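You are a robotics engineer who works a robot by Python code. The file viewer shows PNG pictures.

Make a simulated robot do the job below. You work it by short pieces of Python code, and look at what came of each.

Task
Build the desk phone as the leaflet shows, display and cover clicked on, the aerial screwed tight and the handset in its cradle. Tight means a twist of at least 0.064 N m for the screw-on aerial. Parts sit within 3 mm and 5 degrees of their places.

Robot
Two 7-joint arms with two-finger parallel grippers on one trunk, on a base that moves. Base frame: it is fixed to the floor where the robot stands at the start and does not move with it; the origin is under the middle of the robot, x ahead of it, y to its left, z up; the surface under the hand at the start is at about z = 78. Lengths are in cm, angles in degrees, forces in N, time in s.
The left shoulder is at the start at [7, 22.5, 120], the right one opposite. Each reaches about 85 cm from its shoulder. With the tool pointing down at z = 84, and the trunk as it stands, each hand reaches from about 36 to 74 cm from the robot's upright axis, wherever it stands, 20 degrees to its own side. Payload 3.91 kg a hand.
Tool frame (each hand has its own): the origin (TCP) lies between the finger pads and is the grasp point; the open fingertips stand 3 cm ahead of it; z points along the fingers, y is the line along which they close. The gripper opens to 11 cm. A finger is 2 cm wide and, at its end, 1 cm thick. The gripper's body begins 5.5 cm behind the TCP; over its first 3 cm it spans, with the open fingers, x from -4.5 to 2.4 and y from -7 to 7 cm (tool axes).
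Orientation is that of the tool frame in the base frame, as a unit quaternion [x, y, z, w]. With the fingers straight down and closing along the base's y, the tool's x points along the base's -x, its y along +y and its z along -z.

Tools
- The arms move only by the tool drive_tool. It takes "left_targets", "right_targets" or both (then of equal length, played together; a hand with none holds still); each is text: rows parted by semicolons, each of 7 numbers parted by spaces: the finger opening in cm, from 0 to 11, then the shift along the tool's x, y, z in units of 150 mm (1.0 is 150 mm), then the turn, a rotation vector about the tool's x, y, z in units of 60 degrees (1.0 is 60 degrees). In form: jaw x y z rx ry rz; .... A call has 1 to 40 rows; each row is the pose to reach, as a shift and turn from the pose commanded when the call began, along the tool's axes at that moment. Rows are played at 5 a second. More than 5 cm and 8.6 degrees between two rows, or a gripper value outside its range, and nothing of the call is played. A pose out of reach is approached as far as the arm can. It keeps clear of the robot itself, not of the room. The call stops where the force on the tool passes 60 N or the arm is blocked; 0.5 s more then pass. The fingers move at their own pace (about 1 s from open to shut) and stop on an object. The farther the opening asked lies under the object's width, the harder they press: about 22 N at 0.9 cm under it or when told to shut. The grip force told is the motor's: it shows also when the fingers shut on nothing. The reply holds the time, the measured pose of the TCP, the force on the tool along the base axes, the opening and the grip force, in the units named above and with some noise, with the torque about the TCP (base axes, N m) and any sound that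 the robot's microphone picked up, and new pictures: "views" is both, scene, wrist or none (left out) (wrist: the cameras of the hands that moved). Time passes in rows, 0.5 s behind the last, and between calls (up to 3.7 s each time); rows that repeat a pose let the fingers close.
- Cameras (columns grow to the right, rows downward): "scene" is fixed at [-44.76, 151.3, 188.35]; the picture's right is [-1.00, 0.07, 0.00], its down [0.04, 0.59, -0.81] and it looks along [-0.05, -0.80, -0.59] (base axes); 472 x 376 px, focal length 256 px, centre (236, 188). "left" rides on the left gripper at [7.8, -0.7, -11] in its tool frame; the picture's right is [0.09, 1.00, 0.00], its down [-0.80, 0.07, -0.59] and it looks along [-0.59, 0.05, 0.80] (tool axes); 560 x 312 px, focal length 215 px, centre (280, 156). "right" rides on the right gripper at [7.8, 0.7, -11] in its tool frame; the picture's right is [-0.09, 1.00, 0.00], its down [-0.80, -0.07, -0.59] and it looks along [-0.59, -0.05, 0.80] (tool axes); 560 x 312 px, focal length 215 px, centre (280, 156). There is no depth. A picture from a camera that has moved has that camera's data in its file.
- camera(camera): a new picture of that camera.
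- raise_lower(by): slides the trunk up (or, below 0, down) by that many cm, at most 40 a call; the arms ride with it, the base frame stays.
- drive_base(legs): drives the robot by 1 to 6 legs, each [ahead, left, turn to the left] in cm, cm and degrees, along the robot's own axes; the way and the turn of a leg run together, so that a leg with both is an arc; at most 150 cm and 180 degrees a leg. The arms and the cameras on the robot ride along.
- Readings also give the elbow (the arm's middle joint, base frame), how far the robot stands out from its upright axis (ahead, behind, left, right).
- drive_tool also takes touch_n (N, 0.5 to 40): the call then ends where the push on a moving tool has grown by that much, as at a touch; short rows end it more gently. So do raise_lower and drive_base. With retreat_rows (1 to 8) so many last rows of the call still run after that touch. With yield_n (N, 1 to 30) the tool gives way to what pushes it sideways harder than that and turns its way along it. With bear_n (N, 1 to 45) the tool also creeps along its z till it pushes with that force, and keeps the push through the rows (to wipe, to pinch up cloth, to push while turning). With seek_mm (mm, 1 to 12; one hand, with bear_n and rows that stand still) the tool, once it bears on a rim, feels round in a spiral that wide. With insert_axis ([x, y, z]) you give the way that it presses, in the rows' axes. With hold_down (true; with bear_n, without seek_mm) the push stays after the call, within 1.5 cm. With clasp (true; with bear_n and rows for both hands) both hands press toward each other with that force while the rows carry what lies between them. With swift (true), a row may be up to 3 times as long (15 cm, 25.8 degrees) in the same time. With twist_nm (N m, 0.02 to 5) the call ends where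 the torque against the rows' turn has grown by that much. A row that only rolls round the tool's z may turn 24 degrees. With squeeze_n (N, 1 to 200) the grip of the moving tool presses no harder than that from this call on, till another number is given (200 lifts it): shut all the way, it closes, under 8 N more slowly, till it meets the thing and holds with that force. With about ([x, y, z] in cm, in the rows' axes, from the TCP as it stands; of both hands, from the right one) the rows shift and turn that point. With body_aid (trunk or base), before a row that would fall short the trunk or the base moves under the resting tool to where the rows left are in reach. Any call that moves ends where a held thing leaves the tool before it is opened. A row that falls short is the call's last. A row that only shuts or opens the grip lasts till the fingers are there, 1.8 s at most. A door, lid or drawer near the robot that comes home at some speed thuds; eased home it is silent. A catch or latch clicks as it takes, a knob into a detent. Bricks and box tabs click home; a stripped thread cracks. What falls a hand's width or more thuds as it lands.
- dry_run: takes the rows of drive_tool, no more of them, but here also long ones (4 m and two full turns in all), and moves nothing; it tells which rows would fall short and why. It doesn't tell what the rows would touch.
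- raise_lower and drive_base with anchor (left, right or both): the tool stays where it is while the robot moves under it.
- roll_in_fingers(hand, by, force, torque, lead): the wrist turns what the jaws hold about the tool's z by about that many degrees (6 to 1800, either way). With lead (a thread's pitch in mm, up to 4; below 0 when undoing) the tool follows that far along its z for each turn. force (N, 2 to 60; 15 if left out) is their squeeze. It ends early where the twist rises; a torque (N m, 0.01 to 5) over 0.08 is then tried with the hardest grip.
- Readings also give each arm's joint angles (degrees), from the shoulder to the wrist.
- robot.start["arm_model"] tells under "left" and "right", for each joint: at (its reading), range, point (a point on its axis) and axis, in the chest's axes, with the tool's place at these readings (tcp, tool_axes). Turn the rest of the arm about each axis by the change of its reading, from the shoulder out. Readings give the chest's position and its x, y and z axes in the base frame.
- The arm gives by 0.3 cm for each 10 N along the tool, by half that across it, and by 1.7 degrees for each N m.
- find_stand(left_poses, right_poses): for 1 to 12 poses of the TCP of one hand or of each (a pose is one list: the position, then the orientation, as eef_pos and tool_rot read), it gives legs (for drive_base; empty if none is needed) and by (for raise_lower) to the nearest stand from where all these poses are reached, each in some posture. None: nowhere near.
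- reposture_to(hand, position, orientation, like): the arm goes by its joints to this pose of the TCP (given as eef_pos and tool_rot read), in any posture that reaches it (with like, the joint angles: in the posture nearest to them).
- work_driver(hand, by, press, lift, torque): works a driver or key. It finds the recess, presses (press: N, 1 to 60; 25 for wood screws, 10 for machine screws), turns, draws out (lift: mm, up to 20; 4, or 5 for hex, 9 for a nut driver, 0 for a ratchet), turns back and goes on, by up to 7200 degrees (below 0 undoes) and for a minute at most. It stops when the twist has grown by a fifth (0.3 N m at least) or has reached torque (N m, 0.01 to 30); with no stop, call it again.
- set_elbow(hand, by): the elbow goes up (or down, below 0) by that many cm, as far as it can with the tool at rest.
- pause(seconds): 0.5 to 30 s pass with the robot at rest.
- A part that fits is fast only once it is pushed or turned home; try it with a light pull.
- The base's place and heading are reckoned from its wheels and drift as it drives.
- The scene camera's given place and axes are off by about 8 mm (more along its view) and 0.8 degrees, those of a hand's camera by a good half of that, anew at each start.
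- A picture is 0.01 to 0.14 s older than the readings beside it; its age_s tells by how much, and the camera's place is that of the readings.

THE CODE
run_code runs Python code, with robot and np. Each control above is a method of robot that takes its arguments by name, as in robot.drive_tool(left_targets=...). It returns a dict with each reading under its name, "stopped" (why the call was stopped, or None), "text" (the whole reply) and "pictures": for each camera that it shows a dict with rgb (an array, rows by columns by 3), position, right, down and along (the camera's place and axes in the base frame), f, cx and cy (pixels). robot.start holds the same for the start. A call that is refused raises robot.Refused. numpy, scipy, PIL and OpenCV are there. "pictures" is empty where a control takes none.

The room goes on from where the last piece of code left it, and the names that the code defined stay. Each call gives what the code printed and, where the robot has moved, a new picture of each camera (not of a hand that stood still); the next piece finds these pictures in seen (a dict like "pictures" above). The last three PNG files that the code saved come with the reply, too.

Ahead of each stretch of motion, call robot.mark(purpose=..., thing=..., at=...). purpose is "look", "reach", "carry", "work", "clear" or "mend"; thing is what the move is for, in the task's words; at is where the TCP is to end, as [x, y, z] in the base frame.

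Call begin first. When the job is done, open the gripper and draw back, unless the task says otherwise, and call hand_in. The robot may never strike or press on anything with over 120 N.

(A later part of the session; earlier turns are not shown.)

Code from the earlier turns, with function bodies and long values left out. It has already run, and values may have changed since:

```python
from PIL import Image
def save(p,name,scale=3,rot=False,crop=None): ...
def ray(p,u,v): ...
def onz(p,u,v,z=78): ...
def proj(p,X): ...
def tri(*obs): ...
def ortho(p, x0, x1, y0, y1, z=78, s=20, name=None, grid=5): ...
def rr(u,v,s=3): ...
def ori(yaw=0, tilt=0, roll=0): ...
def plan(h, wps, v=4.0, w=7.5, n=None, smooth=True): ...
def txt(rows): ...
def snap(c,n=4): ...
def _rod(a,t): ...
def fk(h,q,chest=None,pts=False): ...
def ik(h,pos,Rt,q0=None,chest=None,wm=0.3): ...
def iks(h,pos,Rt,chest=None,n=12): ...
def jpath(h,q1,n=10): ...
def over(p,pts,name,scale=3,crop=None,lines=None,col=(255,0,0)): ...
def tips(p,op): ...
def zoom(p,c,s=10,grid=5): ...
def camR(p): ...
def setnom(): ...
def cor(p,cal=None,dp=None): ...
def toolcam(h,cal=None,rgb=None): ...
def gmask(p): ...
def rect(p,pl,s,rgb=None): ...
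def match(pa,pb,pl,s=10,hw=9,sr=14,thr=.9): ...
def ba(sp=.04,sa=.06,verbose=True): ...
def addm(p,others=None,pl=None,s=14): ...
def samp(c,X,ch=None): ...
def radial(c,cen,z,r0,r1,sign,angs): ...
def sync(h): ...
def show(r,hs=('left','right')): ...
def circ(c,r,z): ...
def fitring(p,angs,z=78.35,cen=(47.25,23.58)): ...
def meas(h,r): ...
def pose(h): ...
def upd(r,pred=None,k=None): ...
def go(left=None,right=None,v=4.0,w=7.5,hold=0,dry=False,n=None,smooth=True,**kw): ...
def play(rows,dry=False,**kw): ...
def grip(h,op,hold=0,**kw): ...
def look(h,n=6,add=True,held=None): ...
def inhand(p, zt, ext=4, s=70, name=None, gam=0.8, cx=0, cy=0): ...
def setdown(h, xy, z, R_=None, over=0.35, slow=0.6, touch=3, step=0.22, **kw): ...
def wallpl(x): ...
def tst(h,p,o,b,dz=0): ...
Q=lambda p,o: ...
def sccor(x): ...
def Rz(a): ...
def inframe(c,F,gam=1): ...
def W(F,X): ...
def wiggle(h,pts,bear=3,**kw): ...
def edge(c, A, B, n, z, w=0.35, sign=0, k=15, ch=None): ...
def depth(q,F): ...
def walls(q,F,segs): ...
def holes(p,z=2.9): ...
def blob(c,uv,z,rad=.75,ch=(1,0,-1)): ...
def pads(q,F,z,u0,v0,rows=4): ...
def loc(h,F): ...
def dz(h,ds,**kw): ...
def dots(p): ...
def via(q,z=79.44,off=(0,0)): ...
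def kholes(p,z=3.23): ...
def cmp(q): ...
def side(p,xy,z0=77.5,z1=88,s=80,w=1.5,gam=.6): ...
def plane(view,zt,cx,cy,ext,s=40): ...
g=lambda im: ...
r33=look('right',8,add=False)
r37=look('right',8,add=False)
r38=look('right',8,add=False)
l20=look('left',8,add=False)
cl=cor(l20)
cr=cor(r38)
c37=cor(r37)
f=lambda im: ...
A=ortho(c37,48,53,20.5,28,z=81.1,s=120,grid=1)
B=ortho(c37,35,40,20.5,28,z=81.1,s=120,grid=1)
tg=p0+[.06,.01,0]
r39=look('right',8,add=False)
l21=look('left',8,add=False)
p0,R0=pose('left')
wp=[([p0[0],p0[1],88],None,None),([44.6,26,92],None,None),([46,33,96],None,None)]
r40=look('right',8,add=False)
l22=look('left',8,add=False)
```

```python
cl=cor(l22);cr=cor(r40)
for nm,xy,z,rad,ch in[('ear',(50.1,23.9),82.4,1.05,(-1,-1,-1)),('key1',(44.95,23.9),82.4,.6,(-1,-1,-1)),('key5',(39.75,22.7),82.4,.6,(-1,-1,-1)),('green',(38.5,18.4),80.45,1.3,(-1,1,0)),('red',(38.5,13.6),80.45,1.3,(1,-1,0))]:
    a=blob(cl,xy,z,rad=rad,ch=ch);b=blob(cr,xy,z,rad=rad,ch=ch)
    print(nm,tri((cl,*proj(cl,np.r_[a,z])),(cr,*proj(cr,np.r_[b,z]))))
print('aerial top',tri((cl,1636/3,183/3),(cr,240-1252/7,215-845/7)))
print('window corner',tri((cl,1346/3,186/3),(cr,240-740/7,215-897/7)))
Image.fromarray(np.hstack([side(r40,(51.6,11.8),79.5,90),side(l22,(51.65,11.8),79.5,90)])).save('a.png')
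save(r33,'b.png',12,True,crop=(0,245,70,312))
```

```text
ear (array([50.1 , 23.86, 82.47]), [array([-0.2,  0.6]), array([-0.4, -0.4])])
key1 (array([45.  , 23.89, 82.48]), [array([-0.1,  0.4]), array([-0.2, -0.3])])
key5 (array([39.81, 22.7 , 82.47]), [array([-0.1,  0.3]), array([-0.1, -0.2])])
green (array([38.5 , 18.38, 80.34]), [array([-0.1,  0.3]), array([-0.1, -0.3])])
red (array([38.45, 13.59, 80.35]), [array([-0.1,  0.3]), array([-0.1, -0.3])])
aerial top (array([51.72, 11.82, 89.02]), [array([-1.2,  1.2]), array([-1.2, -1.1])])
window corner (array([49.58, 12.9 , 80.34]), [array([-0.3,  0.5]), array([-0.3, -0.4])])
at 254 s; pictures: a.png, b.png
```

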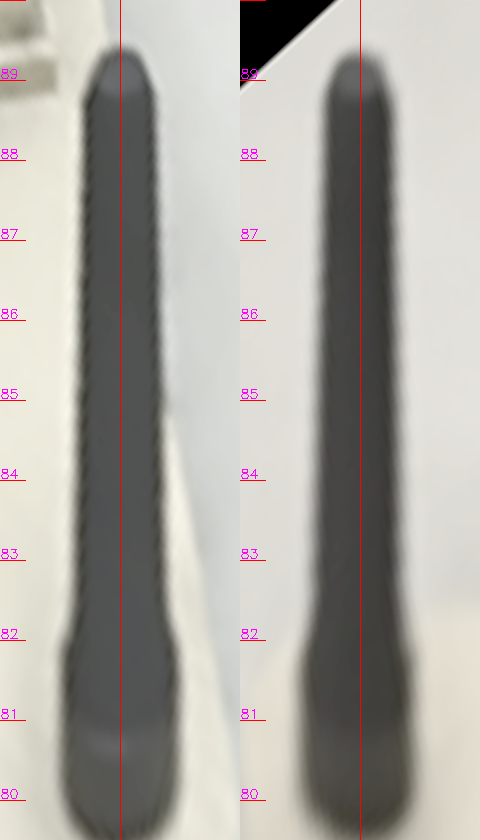

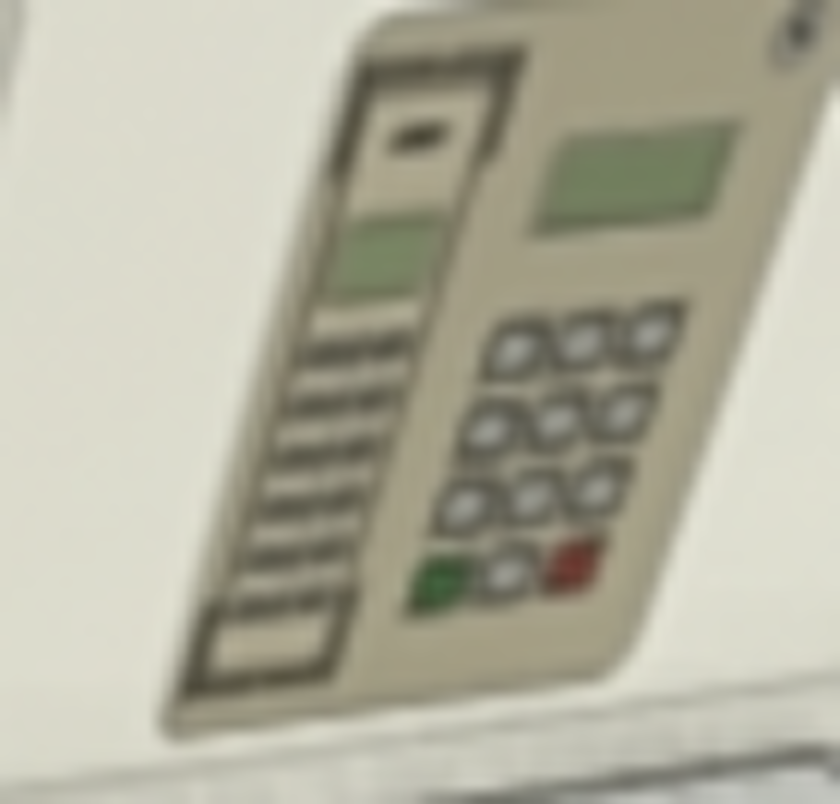

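Request:
hand_in()

```text
Handed in.
```

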